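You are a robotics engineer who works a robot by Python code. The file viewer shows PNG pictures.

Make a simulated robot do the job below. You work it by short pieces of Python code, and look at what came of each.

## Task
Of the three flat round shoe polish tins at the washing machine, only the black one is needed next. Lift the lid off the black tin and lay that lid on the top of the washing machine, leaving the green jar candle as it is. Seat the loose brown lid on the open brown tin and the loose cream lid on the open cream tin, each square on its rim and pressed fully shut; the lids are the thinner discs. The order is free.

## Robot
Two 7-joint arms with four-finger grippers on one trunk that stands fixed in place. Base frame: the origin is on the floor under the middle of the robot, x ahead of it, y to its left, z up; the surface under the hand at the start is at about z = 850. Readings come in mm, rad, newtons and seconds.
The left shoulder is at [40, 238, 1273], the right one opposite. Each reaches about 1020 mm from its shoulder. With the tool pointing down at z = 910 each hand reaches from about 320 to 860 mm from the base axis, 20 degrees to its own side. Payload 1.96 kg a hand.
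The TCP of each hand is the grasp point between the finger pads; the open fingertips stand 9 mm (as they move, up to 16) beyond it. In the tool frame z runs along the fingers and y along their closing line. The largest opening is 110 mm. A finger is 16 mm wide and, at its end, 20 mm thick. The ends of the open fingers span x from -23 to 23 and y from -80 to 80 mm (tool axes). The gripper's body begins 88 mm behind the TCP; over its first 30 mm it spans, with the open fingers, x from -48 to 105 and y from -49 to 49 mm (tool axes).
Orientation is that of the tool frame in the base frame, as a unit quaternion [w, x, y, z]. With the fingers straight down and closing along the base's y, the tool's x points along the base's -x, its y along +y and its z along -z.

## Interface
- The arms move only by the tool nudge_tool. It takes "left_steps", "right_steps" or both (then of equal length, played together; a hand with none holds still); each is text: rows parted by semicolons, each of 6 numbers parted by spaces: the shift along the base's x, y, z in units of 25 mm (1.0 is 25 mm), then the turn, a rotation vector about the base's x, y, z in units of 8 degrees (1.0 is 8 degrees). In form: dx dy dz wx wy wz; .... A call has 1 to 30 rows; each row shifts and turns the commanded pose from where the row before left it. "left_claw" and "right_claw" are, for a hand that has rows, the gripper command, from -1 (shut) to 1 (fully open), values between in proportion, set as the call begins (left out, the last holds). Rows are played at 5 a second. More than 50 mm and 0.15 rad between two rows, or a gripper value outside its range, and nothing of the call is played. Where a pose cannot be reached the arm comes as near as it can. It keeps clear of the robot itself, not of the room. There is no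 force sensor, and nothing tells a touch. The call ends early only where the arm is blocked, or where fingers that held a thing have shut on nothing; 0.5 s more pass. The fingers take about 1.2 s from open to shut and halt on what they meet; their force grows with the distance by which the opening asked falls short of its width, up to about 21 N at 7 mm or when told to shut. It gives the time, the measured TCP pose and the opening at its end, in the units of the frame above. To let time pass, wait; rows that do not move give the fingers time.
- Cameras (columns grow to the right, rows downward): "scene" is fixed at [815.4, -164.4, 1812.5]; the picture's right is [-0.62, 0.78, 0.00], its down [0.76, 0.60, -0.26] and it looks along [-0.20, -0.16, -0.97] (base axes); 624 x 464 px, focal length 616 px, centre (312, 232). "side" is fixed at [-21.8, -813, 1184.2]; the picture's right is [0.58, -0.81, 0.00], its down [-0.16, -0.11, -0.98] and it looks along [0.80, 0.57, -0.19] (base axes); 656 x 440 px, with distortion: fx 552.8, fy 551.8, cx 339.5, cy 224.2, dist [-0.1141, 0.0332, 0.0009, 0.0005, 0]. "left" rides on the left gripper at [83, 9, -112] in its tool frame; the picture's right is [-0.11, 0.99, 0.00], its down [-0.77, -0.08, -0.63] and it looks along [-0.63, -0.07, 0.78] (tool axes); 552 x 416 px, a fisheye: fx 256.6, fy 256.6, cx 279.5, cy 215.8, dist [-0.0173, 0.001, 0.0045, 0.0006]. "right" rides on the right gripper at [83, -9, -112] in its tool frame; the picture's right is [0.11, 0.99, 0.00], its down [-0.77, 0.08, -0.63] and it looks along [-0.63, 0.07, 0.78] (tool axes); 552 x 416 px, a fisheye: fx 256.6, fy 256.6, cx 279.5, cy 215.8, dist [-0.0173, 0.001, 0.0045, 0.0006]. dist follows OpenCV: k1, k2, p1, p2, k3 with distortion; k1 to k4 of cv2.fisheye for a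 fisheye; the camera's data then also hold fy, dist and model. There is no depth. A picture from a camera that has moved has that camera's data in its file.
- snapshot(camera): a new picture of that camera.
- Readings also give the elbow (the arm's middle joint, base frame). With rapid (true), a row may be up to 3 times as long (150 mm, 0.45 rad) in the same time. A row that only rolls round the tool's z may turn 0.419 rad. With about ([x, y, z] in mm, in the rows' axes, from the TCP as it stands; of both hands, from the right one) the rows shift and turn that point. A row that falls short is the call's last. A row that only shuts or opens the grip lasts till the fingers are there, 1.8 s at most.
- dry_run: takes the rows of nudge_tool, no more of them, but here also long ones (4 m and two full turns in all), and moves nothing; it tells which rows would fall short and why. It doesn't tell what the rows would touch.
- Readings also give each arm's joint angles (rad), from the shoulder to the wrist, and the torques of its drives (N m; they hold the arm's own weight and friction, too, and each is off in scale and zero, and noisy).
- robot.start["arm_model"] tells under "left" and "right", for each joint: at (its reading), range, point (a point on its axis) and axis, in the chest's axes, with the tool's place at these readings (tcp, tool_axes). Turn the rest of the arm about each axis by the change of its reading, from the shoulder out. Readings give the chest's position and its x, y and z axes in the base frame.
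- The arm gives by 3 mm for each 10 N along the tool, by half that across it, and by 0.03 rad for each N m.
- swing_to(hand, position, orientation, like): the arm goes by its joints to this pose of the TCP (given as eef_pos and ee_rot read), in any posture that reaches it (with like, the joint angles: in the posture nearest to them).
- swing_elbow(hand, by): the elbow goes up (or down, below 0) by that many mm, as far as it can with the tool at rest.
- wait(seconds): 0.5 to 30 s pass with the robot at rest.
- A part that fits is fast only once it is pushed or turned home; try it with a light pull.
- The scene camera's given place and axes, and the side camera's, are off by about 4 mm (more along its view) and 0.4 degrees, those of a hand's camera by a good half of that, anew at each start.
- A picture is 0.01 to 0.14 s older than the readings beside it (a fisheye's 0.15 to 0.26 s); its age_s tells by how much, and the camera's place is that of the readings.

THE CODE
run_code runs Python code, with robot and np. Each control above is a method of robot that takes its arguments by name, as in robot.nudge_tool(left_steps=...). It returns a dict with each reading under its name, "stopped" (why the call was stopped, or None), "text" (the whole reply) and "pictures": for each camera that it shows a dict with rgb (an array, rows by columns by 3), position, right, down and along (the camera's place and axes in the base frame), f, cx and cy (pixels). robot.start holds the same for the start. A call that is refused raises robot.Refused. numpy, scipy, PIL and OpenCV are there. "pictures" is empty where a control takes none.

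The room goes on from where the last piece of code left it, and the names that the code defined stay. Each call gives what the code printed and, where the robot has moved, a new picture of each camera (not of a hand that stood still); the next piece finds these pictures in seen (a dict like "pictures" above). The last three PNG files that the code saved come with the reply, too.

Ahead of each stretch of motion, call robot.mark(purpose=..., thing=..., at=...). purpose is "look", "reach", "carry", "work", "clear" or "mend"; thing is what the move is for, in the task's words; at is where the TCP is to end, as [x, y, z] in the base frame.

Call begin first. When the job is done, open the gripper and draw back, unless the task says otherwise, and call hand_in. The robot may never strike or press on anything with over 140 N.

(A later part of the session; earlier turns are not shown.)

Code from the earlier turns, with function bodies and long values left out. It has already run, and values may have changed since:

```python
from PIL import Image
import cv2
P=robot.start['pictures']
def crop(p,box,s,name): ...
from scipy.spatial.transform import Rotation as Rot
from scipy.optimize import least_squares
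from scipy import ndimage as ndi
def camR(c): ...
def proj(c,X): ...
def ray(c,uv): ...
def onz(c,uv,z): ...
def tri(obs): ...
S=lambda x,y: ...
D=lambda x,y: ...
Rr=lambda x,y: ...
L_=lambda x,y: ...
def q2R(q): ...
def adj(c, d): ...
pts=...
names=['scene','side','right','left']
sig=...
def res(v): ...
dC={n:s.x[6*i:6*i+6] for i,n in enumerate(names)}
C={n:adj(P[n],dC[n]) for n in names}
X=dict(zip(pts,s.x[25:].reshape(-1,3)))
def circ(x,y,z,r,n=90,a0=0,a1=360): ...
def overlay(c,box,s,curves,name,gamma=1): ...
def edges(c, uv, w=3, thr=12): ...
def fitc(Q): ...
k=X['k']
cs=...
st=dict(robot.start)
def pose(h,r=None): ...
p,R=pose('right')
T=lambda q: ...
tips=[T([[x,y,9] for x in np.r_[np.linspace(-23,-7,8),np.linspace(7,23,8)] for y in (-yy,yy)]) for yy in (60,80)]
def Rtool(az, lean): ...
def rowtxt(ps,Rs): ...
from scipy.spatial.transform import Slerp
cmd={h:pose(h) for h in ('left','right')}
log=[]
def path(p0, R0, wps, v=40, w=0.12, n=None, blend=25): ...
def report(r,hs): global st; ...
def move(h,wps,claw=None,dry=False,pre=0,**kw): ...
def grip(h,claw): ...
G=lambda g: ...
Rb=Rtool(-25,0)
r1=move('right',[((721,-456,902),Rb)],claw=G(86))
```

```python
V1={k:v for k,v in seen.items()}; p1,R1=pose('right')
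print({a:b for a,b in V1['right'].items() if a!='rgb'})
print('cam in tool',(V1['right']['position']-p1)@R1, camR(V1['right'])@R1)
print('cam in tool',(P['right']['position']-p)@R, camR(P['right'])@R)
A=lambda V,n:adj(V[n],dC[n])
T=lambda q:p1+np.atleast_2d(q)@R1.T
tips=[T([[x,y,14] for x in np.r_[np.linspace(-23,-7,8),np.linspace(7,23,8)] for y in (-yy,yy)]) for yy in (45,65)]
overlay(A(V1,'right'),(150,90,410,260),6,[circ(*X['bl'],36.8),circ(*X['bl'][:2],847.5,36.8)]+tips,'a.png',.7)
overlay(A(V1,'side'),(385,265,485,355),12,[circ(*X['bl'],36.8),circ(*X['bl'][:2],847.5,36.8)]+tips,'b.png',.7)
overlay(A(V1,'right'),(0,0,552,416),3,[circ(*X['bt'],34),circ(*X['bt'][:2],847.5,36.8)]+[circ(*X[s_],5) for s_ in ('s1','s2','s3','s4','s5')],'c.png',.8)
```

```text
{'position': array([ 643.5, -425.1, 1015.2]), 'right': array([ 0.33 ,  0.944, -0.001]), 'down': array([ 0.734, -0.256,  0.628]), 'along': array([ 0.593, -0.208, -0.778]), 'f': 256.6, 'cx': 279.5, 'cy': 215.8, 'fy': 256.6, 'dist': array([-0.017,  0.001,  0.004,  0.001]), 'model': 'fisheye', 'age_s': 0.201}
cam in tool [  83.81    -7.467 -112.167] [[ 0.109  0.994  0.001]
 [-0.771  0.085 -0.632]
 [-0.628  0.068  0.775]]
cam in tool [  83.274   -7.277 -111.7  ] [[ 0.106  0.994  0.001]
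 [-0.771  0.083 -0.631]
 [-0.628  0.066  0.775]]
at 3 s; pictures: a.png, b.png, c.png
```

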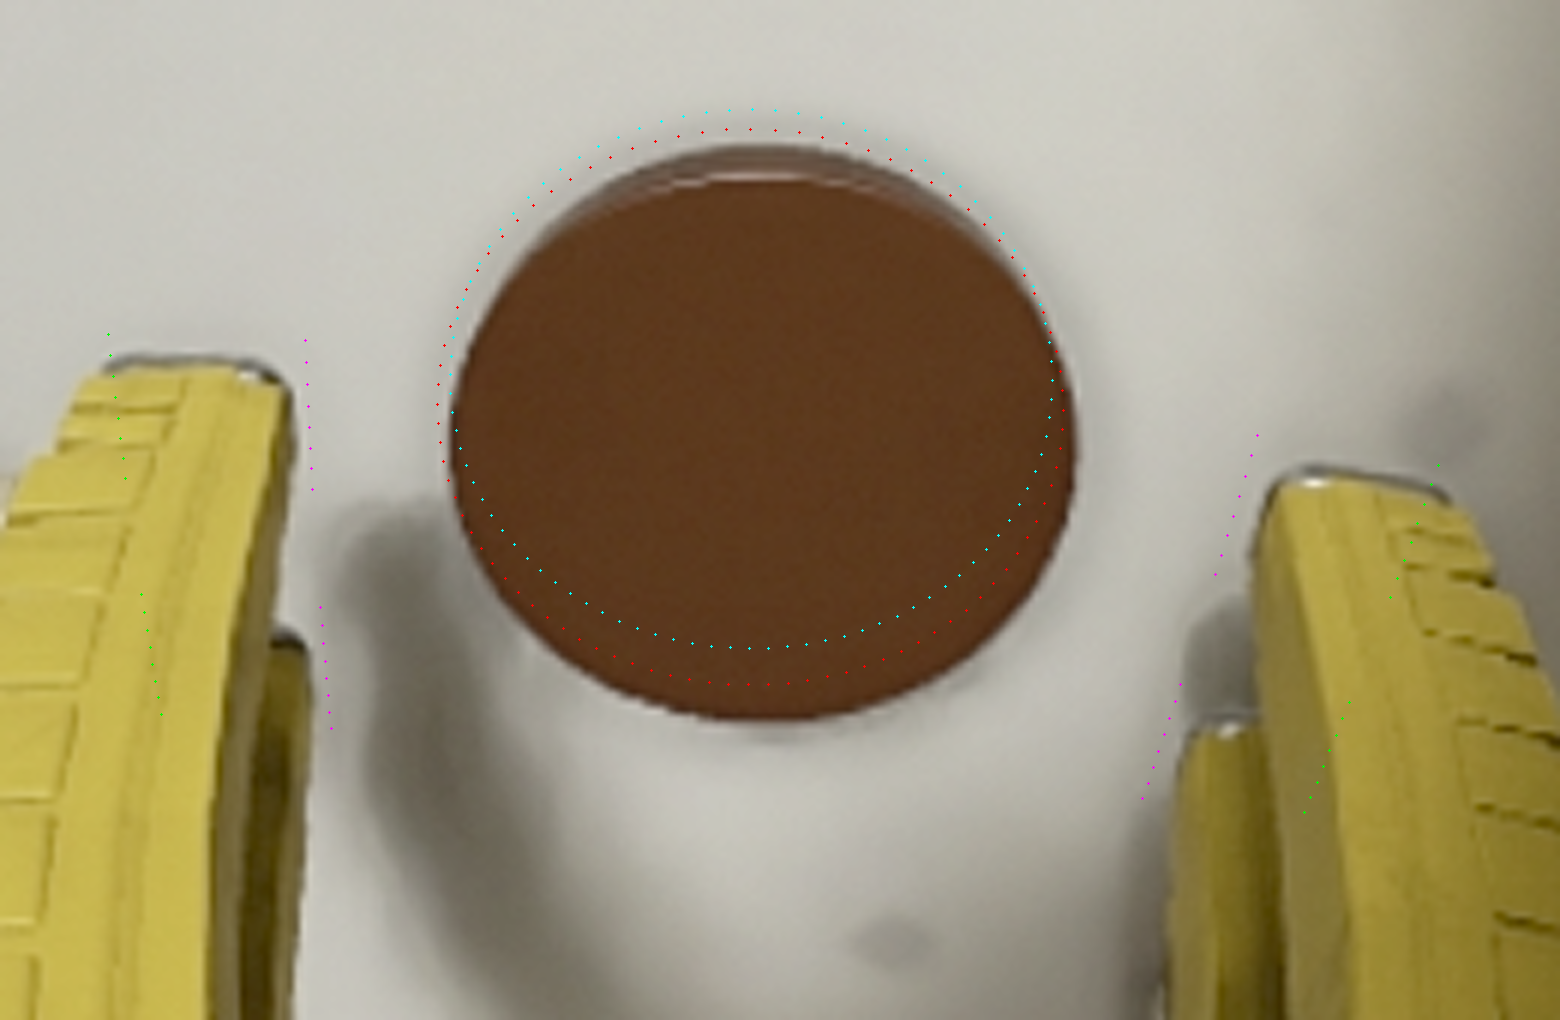

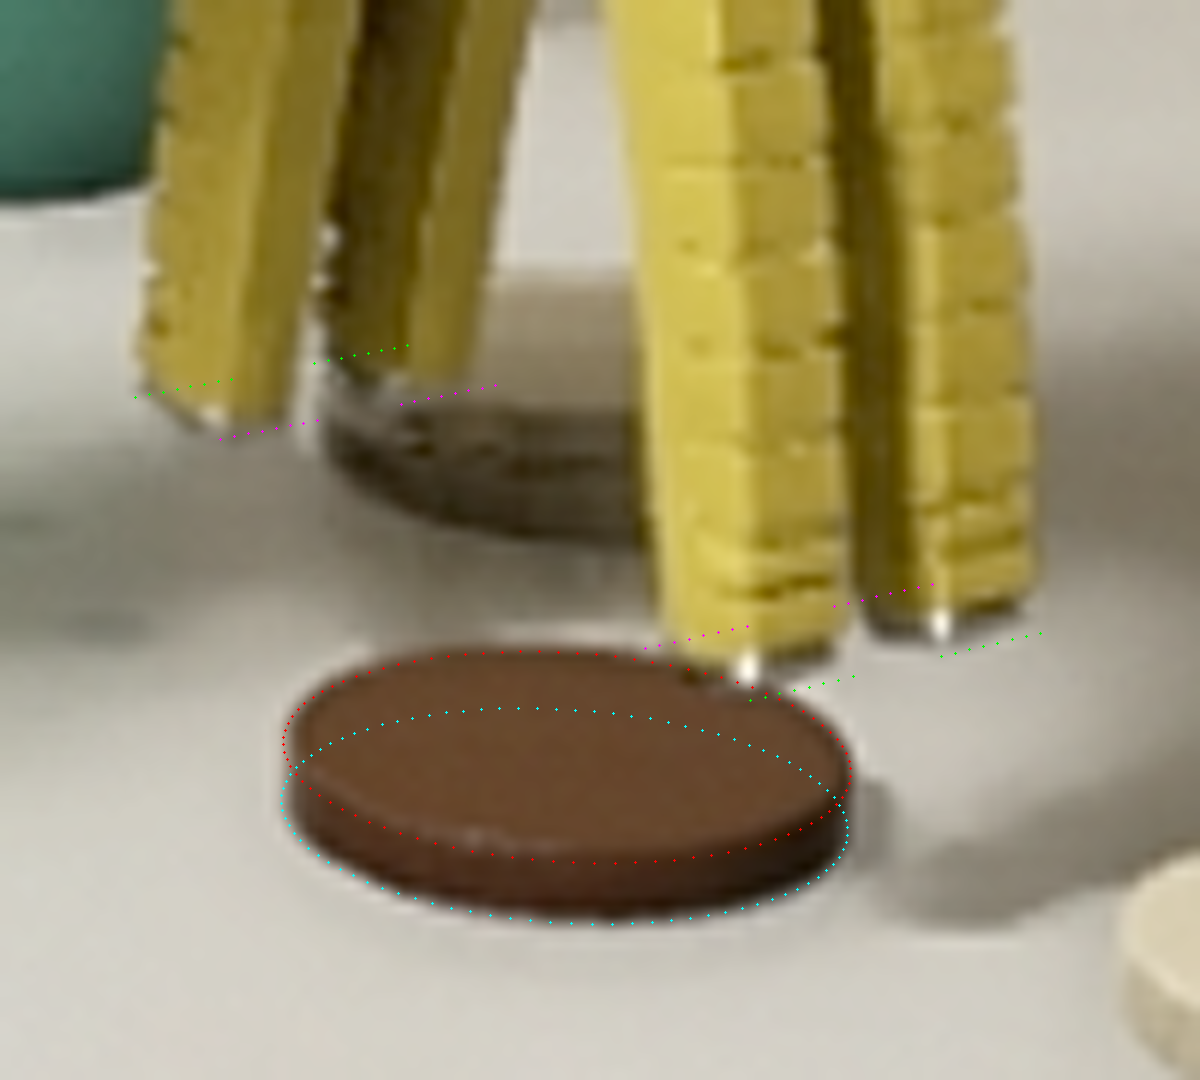

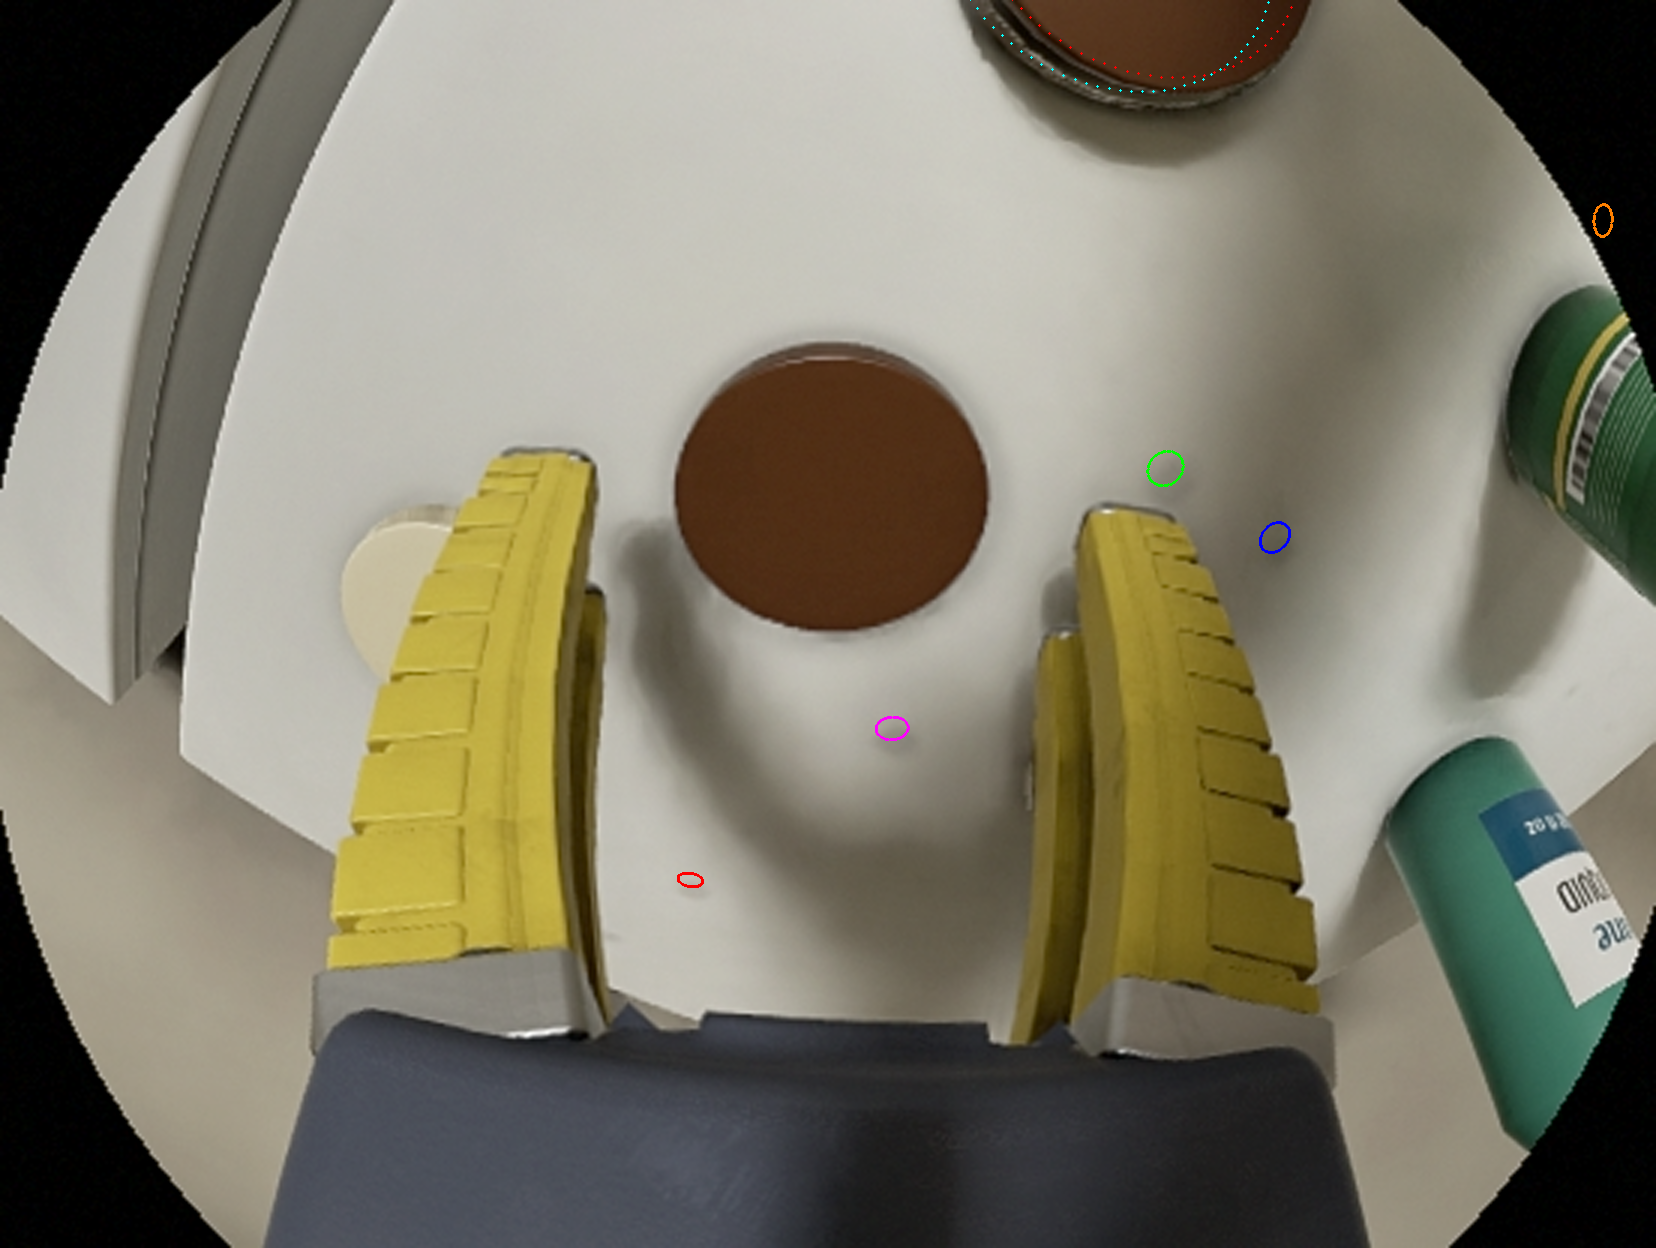

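```python
from scipy.spatial import ConvexHull
par={}; prior={}
def addp(k,v,s=None):
    par[k]=np.atleast_1d(np.array(v,float)).copy()
    if s is not None: prior[k]=(np.atleast_1d(np.array(v,float)).copy(),np.array(s,float))
for n in names: addp('c_'+n,np.zeros(6),sig[n])
addp('z0',850,5); addp('rL',36.8,2); addp('hL',9,2); addp('rN',34,2); addp('hT',18,2); addp('hS',11,1.5); addp('hK',98.5,4)
for k in X: addp(k,X[k][:2],50)
for n in names: addp('b_'+n,0,.3)
views={}
def addview(name,cam,pic):
    views[name]=(cam,pic)
    if cam in('left','right'): addp('v_'+name,np.zeros(6),[.4,.4,.4,.0015,.0015,.0015])
for n in names: addview(n+'0',n,P[n])
addview('right1','right',V1['right'])
def cam(name,q=None):
    q=q or par; n,pic=views[name]; return adj(pic,q['c_'+n]+q.get('v_'+name,0))
def shape(k,q=None):
    q=q or par; z0=q['z0'][0]; x,y=q[k][:2]; rL=q['rL'][0]; n=180
    if k in('bl','cl'): return [circ(x,y,z0+q['hL'][0],rL,n),circ(x,y,z0,rL,n)]
    if k in('bt','ct'): return [circ(x,y,z0+q['hT'][0],q['rN'][0],n),circ(x,y,z0+q['hS'][0],rL,n),circ(x,y,z0+.5,rL,n)]
    if k=='k': return [circ(x,y,z0+q['hK'][0],rL,n),circ(x,y,z0+q['hK'][0]-20,rL,n)]
def p3(k,q=None):
    q=q or par; h={'bl':'hL','cl':'hL','bt':'hT','ct':'hT','k':'hK'}.get(k)
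    return np.r_[q[k][:2],q['z0'][0]+(q[h][0] if h else 0)]
pobs=[(c+'0',k,np.array(uv),.7) for k,o in pts.items() for c,uv in o.items()]
Z=lambda x,y,s,x0=0,y0=0:np.array([x0+(x+.5)/s-.5,y0+(y+.5)/s-.5])
pobs+=[('right1','s1',Z(895,941,6,150,90),.7),('right1','s2',Z(1443,421,6,150,90),1),('right1','s3',Z(1279,554,3),1),('right1','s5',Z(694,891,3),.7),('right1','bl',Z(764,455,6,150,90),2)]
eobs={}; extra=[]
def sil(c,curves,w=2.5,n=72,thr=8,keep=None,yellow=True):
    U=proj(c,np.vstack(curves)); a=np.linspace(0,2*np.pi,n,endpoint=False); N=np.c_[np.cos(a),np.sin(a)]
    uv=U[(U@N.T).argmax(0)]
    im=c['rgb'].astype(float); ss=np.arange(-w-1.5,w+1.51,.1); E=[];NN=[]
    ym=(im[...,2]<.45*im[...,1])&(im[...,1]>.72*im[...,0])&(im[...,0]>45)&(im[...,0]>im[...,1]*.95)
    ym=ndi.binary_dilation(ndi.binary_opening(ym,iterations=1),iterations=4)
    for ang,p_,nn in zip(np.degrees(a),uv,N):
        if keep and not keep(ang,p_): continue
        q=p_+ss[:,None]*nn
        if q.min()<1 or q[:,0].max()>im.shape[1]-2 or q[:,1].max()>im.shape[0]-2: continue
        if yellow and ym[int(round(p_[1])),int(round(p_[0]))]: continue
        t=np.array([-nn[1],nn[0]])
        v=np.mean([np.stack([ndi.map_coordinates(im[...,k],[(q+o*t)[:,1],(q+o*t)[:,0]],order=1) for k in range(3)],1) for o in(-.7,0,.7)],0)
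        g=np.linalg.norm(ndi.gaussian_filter1d(v,6,axis=0,order=1,mode='nearest'),axis=1)*10
        j=15+g[15:-15].argmax()
        if g[j]>thr and 15<j<len(ss)-16: E.append(q[j]); NN.append(nn)
    return np.array(E).reshape(-1,2),np.array(NN).reshape(-1,2)
def silres(c,curves,E,N): return (E*N).sum(1)-(proj(c,np.vstack(curves))@N.T).max(0)
def allres(q,detail=False):
    r=[(q[k]-m)/s for k,(m,s) in prior.items()]
    Cs={n:cam(n,q) for n in views}
    for v,k,uv,s in pobs:
        e=proj(Cs[v],p3(k,q))[0]-uv; r.append(e/s)
    for (v,k),(E,N,s) in eobs.items():
        e=silres(Cs[v],shape(k,q),E,N)-(q['b_'+views[v][0]][0] if k[0]!='c' else 0)
        if detail: print(v,k,len(e),'med abs %.2f mean %.2f'%(np.median(abs(e)),np.median(e)))
        e=np.sign(e)*np.sqrt(2*.09*(np.sqrt(1+e*e/.09)-1)); r.append(e/s)
    for f in extra: r.append(f(q,Cs))
    return np.concatenate(r)
def solve(show=True):
    ks=list(par); ix=np.cumsum([0]+[len(par[k]) for k in ks])
    un=lambda v:{k:v[ix[i]:ix[i+1]] for i,k in enumerate(ks)}
    s=least_squares(lambda v:allres(un(v)),np.concatenate([par[k] for k in ks]),x_scale='jac',max_nfev=25,diff_step=None)
    par.update(un(s.x)); sd=un(np.sqrt(np.diag(np.linalg.inv(s.jac.T@s.jac))))
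    print('cost',s.cost)
    if show:
        for k in ks:
            if k[0]!='s': print(k,par[k],'+-',sd[k])
solve(False)
for it in range(2):
    for v,k in [('scene0','bl'),('scene0','k'),('side0','bl'),('side0','bt'),('right0','bl'),('right0','bt'),('left0','bl'),('left0','bt'),('right1','bl'),('right1','bt'),('scene0','bt')]:
        sh=shape(k); keep=(lambda a,p:not 30<a<150) if k=='k' else None
        eobs[v,k]=(*sil(cam(v),sh,keep=keep),.9 if v[-1]=='0' else .6)
    solve(it==1)
_=allres(par,True)
overlay(cam('right1'),(150,0,450,260),5,shape('bl')+tips+shape('bt'),'a.png',.7)
```

```text
cost 9.745428408491323
cost 55.94044487348143
cost 56.87380770099851
c_scene [ 0.894 -0.521  3.637  0.002  0.002 -0.   ] +- [2.476 2.578 3.104 0.003 0.003 0.003]
c_side [-0.526  0.257  1.443 -0.002  0.002 -0.001] +- [2.296 2.23  2.944 0.003 0.003 0.002]
c_right [-0.824  0.726  0.721 -0.005  0.002  0.002] +- [1.394 1.329 1.88  0.002 0.002 0.002]
c_left [ 0.608 -0.237 -1.029 -0.001  0.     0.001] +- [1.488 1.41  2.224 0.002 0.002 0.003]
z0 [849.49] +- [1.837]
rL [36.409] +- [0.191]
hL [9.393] +- [0.398]
rN [33.437] +- [0.481]
hT [18.048] +- [0.565]
hS [11.149] +- [0.718]
hK [98.607] +- [1.055]
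cl [ 721.335 -572.341] +- [1.895 1.727]
bl [ 723.417 -455.836] +- [1.645 1.479]
bt [ 618.577 -355.272] +- [1.58  1.415]
ct [ 848.065 -393.638] +- [2.021 1.738]
k [ 748.186 -221.623] +- [1.623 1.421]
b_scene [0.157] +- [0.12]
b_side [0.108] +- [0.124]
b_right [0.08] +- [0.126]
b_left [-0.017] +- [0.107]
v_right0 [ 0.069  0.375 -0.04  -0.002  0.001  0.001] +- [0.384 0.382 0.391 0.001 0.001 0.001]
v_left0 [ 0.034 -0.013 -0.018 -0.     0.     0.   ] +- [0.397 0.397 0.398 0.001 0.001 0.001]
v_right1 [-0.114 -0.335  0.053  0.001 -0.    -0.   ] +- [0.378 0.378 0.39  0.001 0.001 0.001]
scene0 bl 68 med abs 0.09 mean 0.02
scene0 k 49 med abs 0.08 mean 0.02
side0 bl 72 med abs 0.06 mean -0.03
side0 bt 69 med abs 0.11 mean 0.07
right0 bl 72 med abs 0.10 mean -0.01
right0 bt 71 med abs 0.10 mean 0.02
left0 bl 62 med abs 0.07 mean -0.03
left0 bt 72 med abs 0.19 mean 0.01
right1 bl 72 med abs 0.13 mean 0.05
right1 bt 23 med abs 0.95 mean -0.10
scene0 bt 72 med abs 0.27 mean -0.02
at 3 s; pictures: a.png
```

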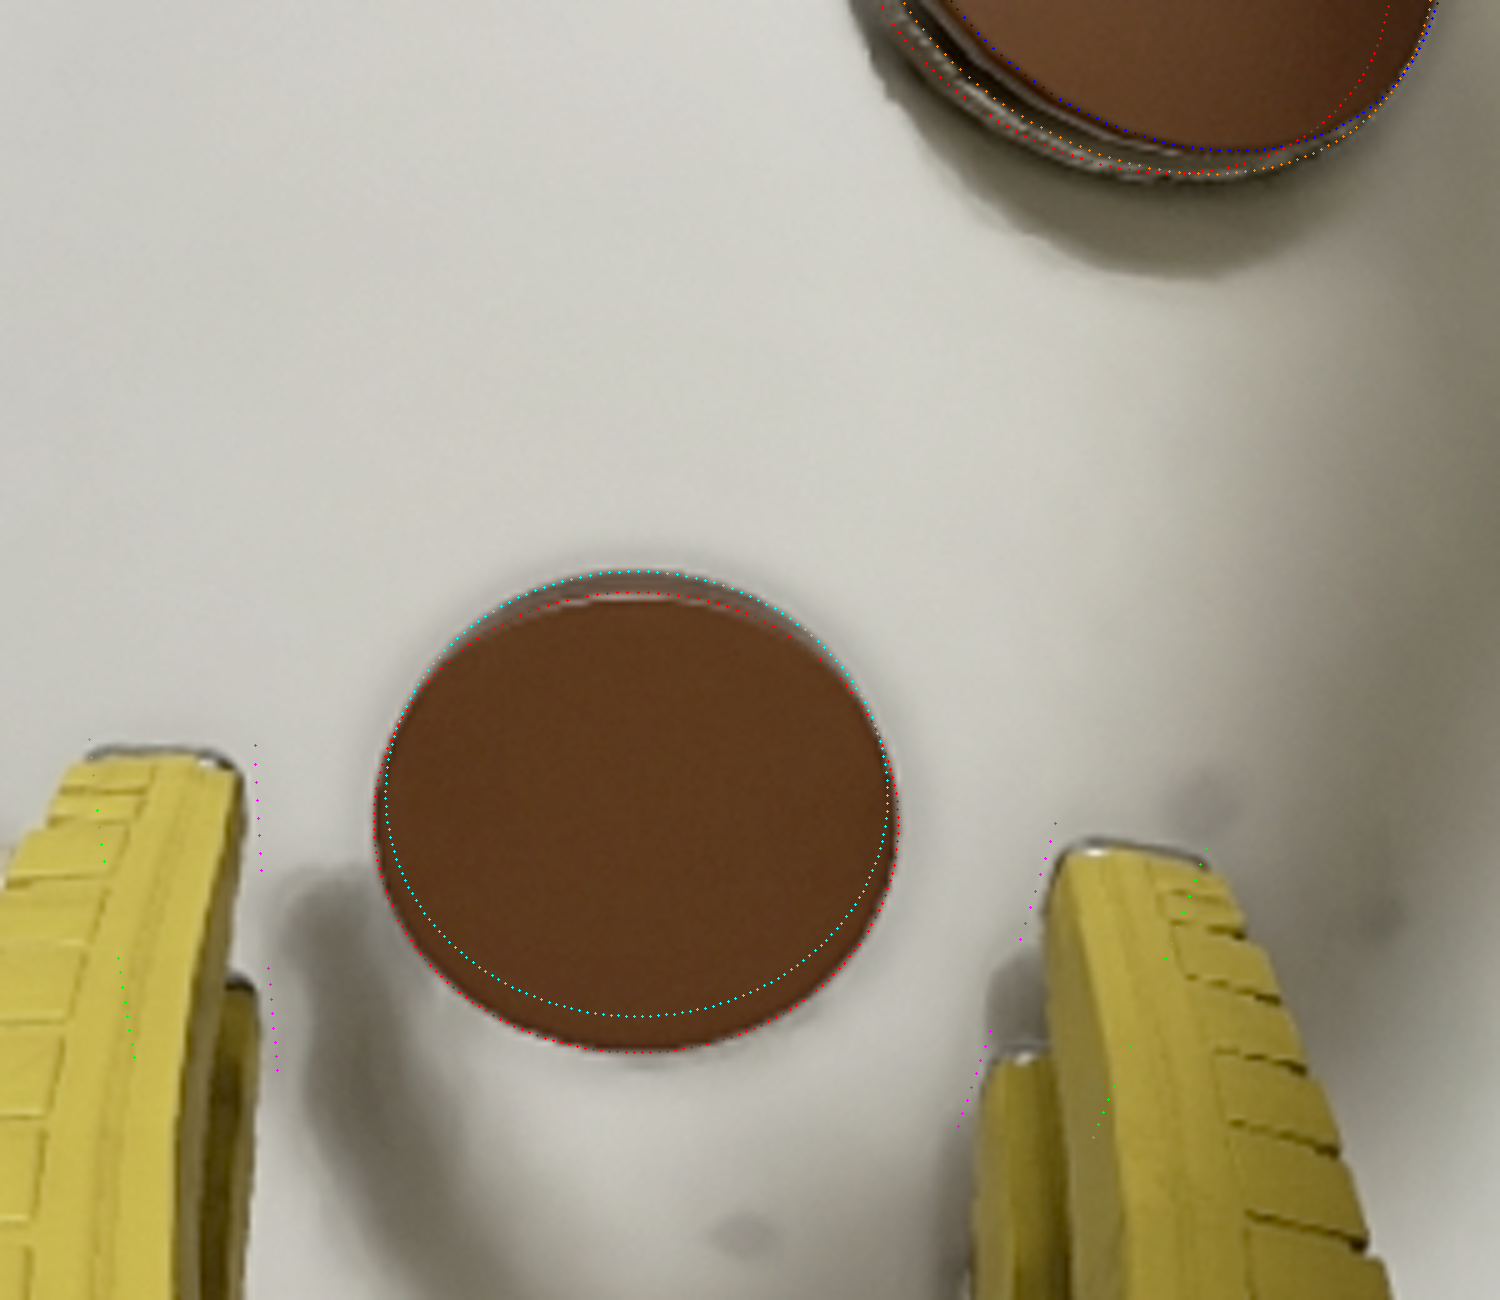

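```python
addview('side1','side',V1['side'])
addp('rT',36.8,1)
def shape(k,q=None):
    q=q or par; z0=q['z0'][0]; x,y=q[k][:2]; rL=q['rL'][0]; rT=q['rT'][0]; n=180
    if k in('bl','cl'): return [circ(x,y,z0+q['hL'][0],rL,n),circ(x,y,z0,rL,n)]
    if k in('bt','ct'): return [circ(x,y,z0+q['hT'][0],q['rN'][0],n),circ(x,y,z0+q['hS'][0],rT,n),circ(x,y,z0+.5,rT,n)]
    if k=='k': return [circ(x,y,z0+q['hK'][0],rL,n),circ(x,y,z0+q['hK'][0]-20,rL,n)]
addp('f0',[22.2,80,2],[.7,3,5]); addp('f1',[66,10],[5,5])
p0,R0=pose('right',robot.start)
fobs=[('side0',0,1,-1,Z(746,868,7,320,40)),('side0',0,-1,-1,Z(1022,858,7,320,40)),('side0',0,1,1,Z(133,808,7,320,40)),
('right0',0,1,-1,Z(181,113,4,90,130)),('right0',0,1,1,Z(1323,226,4,90,130)),
('side1',1,1,-1,Z(750,655,12,385,265)),('side1',1,-1,-1,Z(1033,592,12,385,265)),('side1',1,1,1,Z(141,378,12,385,265)),
('right1',1,1,-1,Z(84,376,6,150,90)),('right1',1,1,1,Z(1468,511,6,150,90))]
def fex(q,Cs):
    r=[]
    for v,i,sx,sy,uv in fobs:
        f=q['f0'] if i==0 else np.r_[q['f0'][0],q['f1']]
        pp,RR=[(p0,R0),(p1,R1)][i]
        r.append((proj(Cs[v],pp+RR@(f*[sx,sy,1]))[0]-uv)/(.7 if v[0]=='s' else 1.1))
    return np.concatenate(r)
extra.append(fex)
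solve()
print(fex(par,{n:cam(n) for n in views}).reshape(-1,2))
def ontool(c,uv,pp,RR,x):
    d=ray(c,uv)@RR; o=(c['position']-pp)@RR; return o+d*((x-o[0])/d[:,0])[:,None]
print(ontool(cam('right1'),[Z(*u,6,150,90) for u in [(1310,464),(1440,490),(1275,478),(1277,495),(1290,570),(1312,700),(1338,850),(1358,1010),(250,359),(130,355),(285,380),(277,400),(262,480),(240,600),(215,750),(207,1000)]],p1,R1,22.2))
```

```text
cost 66.58958646184456
c_scene [ 0.966 -0.564  1.563  0.002  0.003 -0.   ] +- [2.421 2.551 3.014 0.003 0.002 0.002]
c_side [-2.673  1.378 -0.967 -0.001  0.004 -0.   ] +- [1.187 1.925 2.237 0.002 0.002 0.002]
c_right [-0.977  0.267  0.649 -0.005  0.003  0.002] +- [0.528 0.958 1.266 0.002 0.002 0.002]
c_left [ 0.958 -0.551 -1.465 -0.001  0.001  0.001] +- [1.402 1.346 2.035 0.002 0.002 0.003]
z0 [848.808] +- [1.554]
rL [36.566] +- [0.198]
hL [9.303] +- [0.409]
rN [33.474] +- [0.477]
hT [18.157] +- [0.564]
hS [11.497] +- [0.844]
hK [98.883] +- [1.043]
cl [ 721.459 -572.585] +- [1.061 0.822]
bl [ 723.586 -455.833] +- [0.595 0.387]
bt [ 618.377 -354.979] +- [0.606 0.483]
ct [ 848.594 -393.545] +- [1.251 1.02 ]
k [ 748.397 -221.002] +- [0.836 0.79 ]
b_scene [0.153] +- [0.119]
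b_side [0.138] +- [0.122]
b_right [0.074] +- [0.124]
b_left [-0.02] +- [0.106]
v_right0 [-0.031  0.194 -0.133 -0.003  0.     0.001] +- [0.36  0.36  0.382 0.001 0.001 0.001]
v_left0 [ 0.053 -0.031 -0.026 -0.     0.     0.   ] +- [0.396 0.396 0.398 0.001 0.001 0.001]
v_right1 [-0.024 -0.18   0.145  0.001  0.    -0.   ] +- [0.357 0.359 0.381 0.001 0.001 0.001]
rT [36.365] +- [0.215]
f0 [22.617 79.147 -0.571] +- [0.38  0.628 1.433]
f1 [64.49   7.562] +- [0.536 1.544]
[[-0.046  0.944]
 [-0.434  0.364]
 [-0.54  -2.322]
 [-0.296  0.397]
 [-0.119 -1.595]
 [-0.193  1.192]
 [ 0.041  0.972]
 [-0.572 -1.196]
 [ 0.38   1.128]
 [-0.471  0.724]]
[[ 22.2    49.931  14.192]
 [ 22.2    64.045  13.087]
 [ 22.2    44.997  10.067]
 [ 22.2    44.209   6.674]
 [ 22.2    41.563  -6.619]
 [ 22.2    38.016 -25.123]
 [ 22.2    35.142 -41.674]
 [ 22.2    32.446 -55.747]
 [ 22.2   -50.602  14.614]
 [ 22.2   -62.823  14.623]
 [ 22.2   -46.004  10.542]
 [ 22.2   -45.614   6.516]
 [ 22.2   -42.9    -7.571]
 [ 22.2   -39.756 -24.483]
 [ 22.2   -36.77  -40.864]
 [ 22.2   -31.698 -60.928]]
at 3 s; pictures: none, as the robot has not moved
```

```python
cmd['right']=(cmd['right'][0]+np.array([.7,1.2,.6]),cmd['right'][1])
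robot.mark(purpose='reach',thing='brown lid',at=[723.6,-455.8,866.5])
r=move('right',[((723.5,-456,866.5),Rb)],v=18)
r=grip('right',G(60))
```

```text
right t 4.2 pos [ 724.  -454.7  866.1] cmd [ 723.5 -456.   866.5] rot err deg [ 0.     0.    -0.294] gap 86.9 stopped None
  q [1.059, 0.003, 0.878, 0.89, 1.684, 2.096, 2.218] tau [31.53, 4.8, -6.29, 5.27, -0.25, 0.32, -0.09]
right t 5.6 pos [ 721.7 -455.4  867.5] cmd [ 723.5 -456.   866.5] rot err deg [ 0.087 -0.137 -0.07 ] gap 66.8 stopped None
  q [1.059, 0.002, 0.88, 0.895, 1.684, 2.098, 2.211] tau [31.27, 5.12, -6.66, 5.01, -0.25, 0.36, 0.08]
at 6 s; pictures: scene, right, side
```

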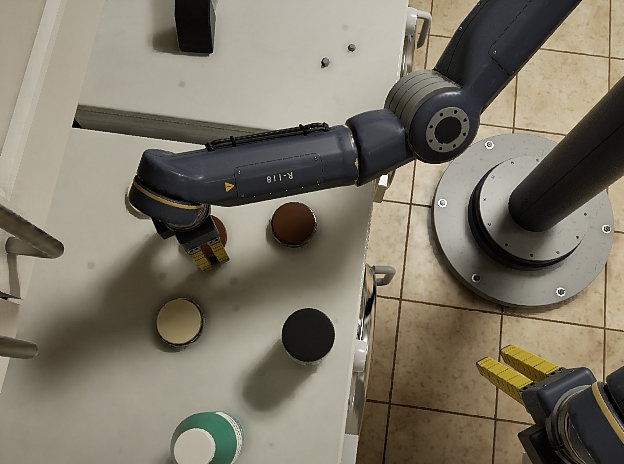

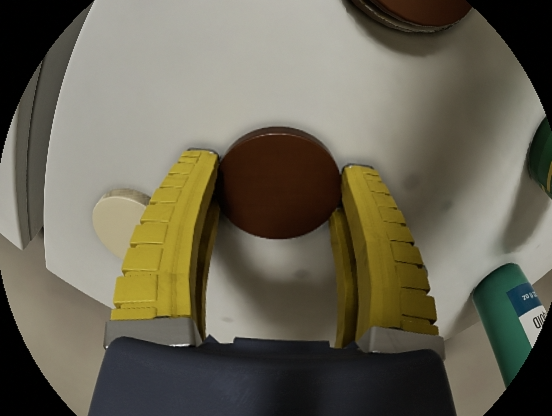

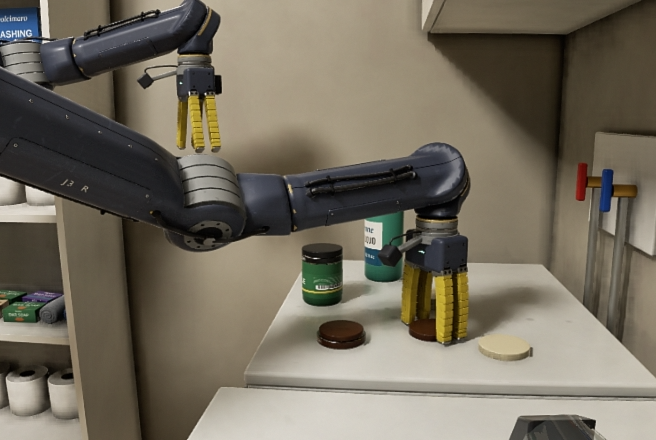

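```python
V2=dict(seen); p2,R2=pose('right')
AM=robot.start['arm_model']
def fk(h,q):
    m=AM[h]; Rm=np.eye(3); t=np.zeros(3); ax=[];pt=[]
    for a,pp,q0,qq in zip(m['axis'],m['point'],m['at'],q):
        a=np.array(a)/np.linalg.norm(a); pp=np.array(pp); ax.append(Rm@a); pt.append(Rm@pp+t)
        Q=Rot.from_rotvec(a*(qq-q0)).as_matrix(); t=t+Rm@(pp-Q@pp); Rm=Rm@Q
    ch=np.array([0,0,1273.])
    return Rm@np.array(m['tcp'])+t+ch, Rm@np.array(m['tool_axes']).T, np.array(ax), np.array(pt)+ch
for r in log: print(fk('right',r['right_joint angles'])[0],r['right_eef_pos'])
def inhand(c,pp,RR,x0=None,w=5,keep=None,free_tilt=True):
    rL=par['rL'][0]; hL=par['hL'][0]
    def cv(v):
        Rt=Rot.from_rotvec([v[3],v[4],0]).as_matrix()
        return [v[:3]+circ(0,0,z,rL,180)@Rt.T for z in(0,-hL)]
    v=np.r_[x0,0,0]
    for ww in (w,2.5,2):
        E,N=sil(c,cv(v),w=ww,keep=keep)
        s=least_squares(lambda v:np.r_[silres(c,cv(v),E,N)-.07,v[3:]*(5 if free_tilt else 1000)],v,loss='soft_l1',f_scale=.2); v=s.x
    print('top centre',v[:3],'tilt deg',np.degrees(v[3:]),'in tool',(v[:3]-pp)@RR,len(E),np.median(abs(s.fun)))
    return v,cv(v)
H=lambda V,n='right':adj(V[n],par['c_'+n])
print('cam in tool',(V2['right']['position']-p2)@R2)
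v,cv_=inhand(H(V2),p2,R2,p3('bl'),free_tilt=False)
v,cv_=inhand(H(V2),p2,R2,p3('bl'))
overlay(H(V2),(170,100,400,270),6,cv_,'a.png',.6)
overlay(H(V2,'side'),(385,280,485,360),12,cv_,'b.png',.6)
```

```text
[ 721.597 -453.928  902.485] [721.9, -454.4, 902.7]
[ 723.26  -455.446  865.786] [724.0, -454.7, 866.1]
[ 723.184 -455.582  866.581] [721.7, -455.4, 867.5]
cam in tool [  81.63    -7.31  -110.442]
top centre [ 722.065 -455.907  856.543] tilt deg [ 0.    -0.001] in tool [-0.528 -0.331 10.957] 50 0.10035814451134684
top centre [ 722.173 -455.958  856.18 ] tilt deg [-0.057 -0.562] in tool [-0.648 -0.331 11.321] 49 0.11891813390662548
at 6 s; pictures: a.png, b.png
```

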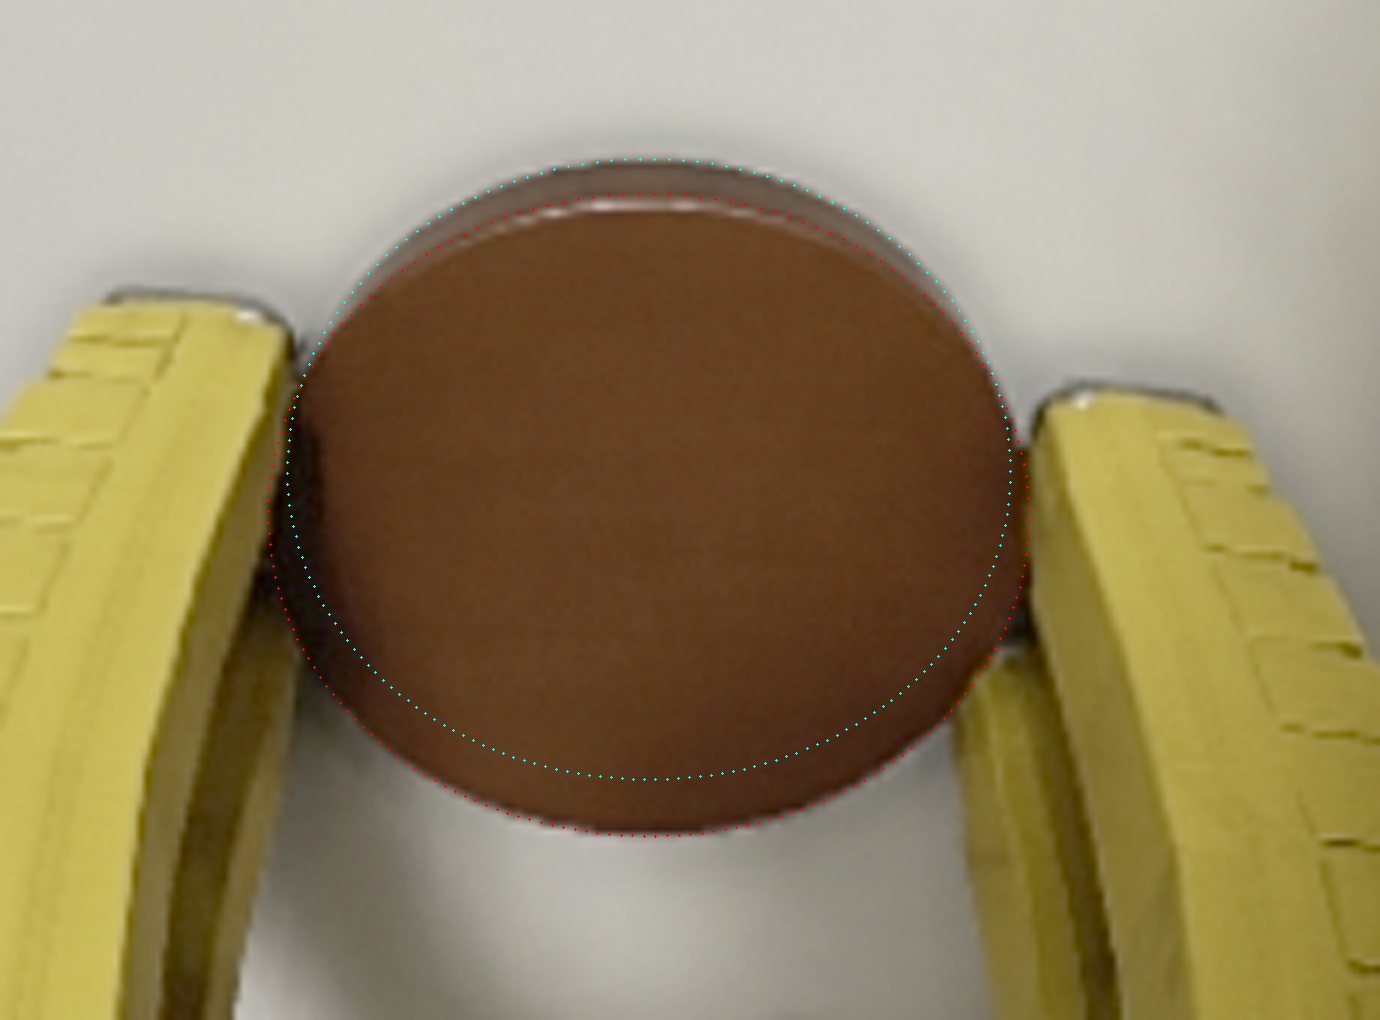

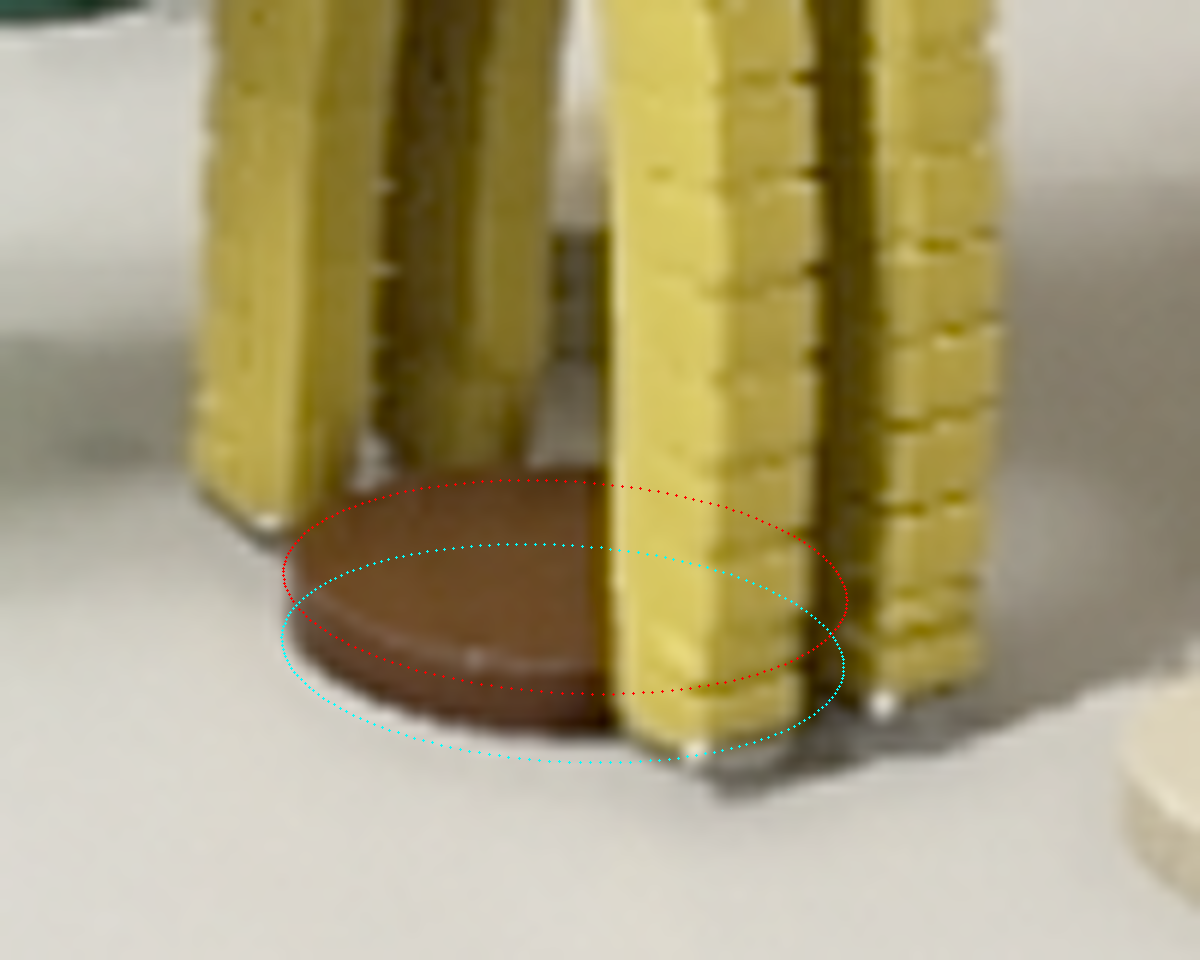

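```python
robot.mark(purpose='carry',thing='brown lid',at=[618.4,-355,877])
r=move('right',[((723.5,-456,897),Rb),((661,-396,900),Rb)],v=30,blend=15)
```

```text
right t 7.3 pos [ 661.  -395.9  899.6] cmd [ 661. -396.  900.] rot err deg [ 0.    0.   -0.07] gap 66.3 stopped None
  q [0.983, -0.222, 0.908, 1.356, 1.377, 2.377, 1.857] tau [30.44, 3.82, -8.67, 4.28, -0.29, 0.49, 0.12]
at 7 s; pictures: scene, right, side
```

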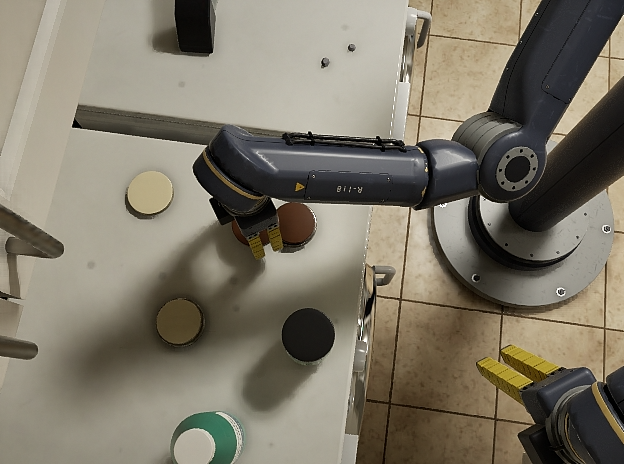

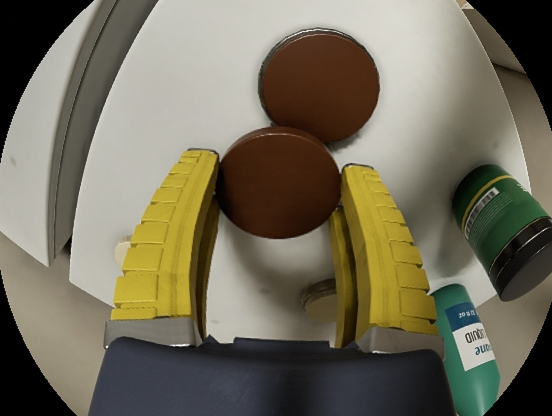

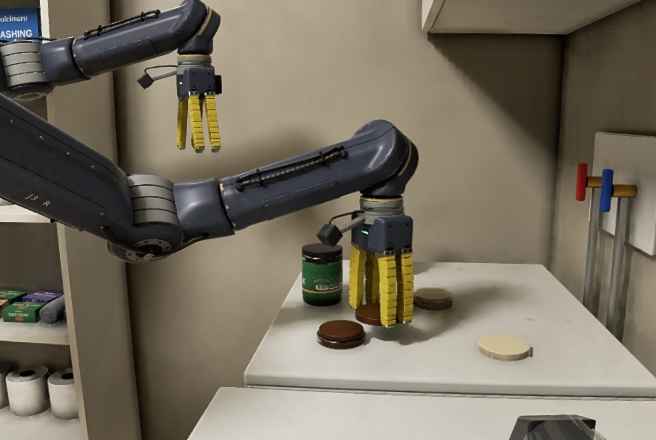

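```python
V3=dict(seen); p3_,R3=pose('right')
print('cam in tool',(V3['right']['position']-p3_)@R3)
for V,r in ((P,robot.start),(V1,log[0]),(V2,log[2]),(V3,log[3])):
    a,b,_,_=fk('right',r['right_joint angles']); print(a,(V['right']['position']-a)@b, Rot.from_matrix(camR(V['right'])@b).as_rotvec(degrees=True))
addview('right2','right',V2['right']); addview('right3','right',V3['right'])
addp('bl2',par['bl'],.7)
def shape(k,q=None):
    q=q or par; z0=q['z0'][0]; x,y=q[k][:2]; rL=q['rL'][0]; rT=q['rT'][0]; n=180
    if k[:2] in('bl','cl'): return [circ(x,y,z0+q['hL'][0]-.3,rL-.3,n),circ(x,y,z0,rL,n)]
    if k[:2] in('bt','ct'): return [circ(x,y,z0+q['hT'][0],q['rN'][0],n),circ(x,y,z0+q['hS'][0],rT,n),circ(x,y,z0+.5,rT,n)]
    if k=='k': return [circ(x,y,z0+q['hK'][0]-.3,rL-.3,n),circ(x,y,z0+q['hK'][0]-20,rL,n)]
overlay(cam('right3'),(230,15,400,165),8,shape('bt'),'a.png',.6)
overlay(cam('right3'),(430,150,552,320),8,[],'b.png',.6)
overlay(cam('right2'),(320,0,490,60),8,shape('bt'),'c.png',.6)
```

```text
cam in tool [  84.013   -8.499 -111.7  ]
[ 466.361 -530.944 1141.781] [  83.333   -7.638 -111.025] [ 31.745  28.516 -80.288]
[ 721.597 -453.928  902.485] [  83.322   -7.573 -112.41 ] [ 31.78   28.584 -80.355]
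[ 723.184 -455.582  866.581] [  83.105   -7.876 -111.32 ] [ 31.615  28.444 -80.405]
[ 660.37  -395.943  899.105] [  83.508   -8.235 -112.162] [ 31.759  28.538 -80.435]
at 7 s; pictures: a.png, b.png, c.png
```

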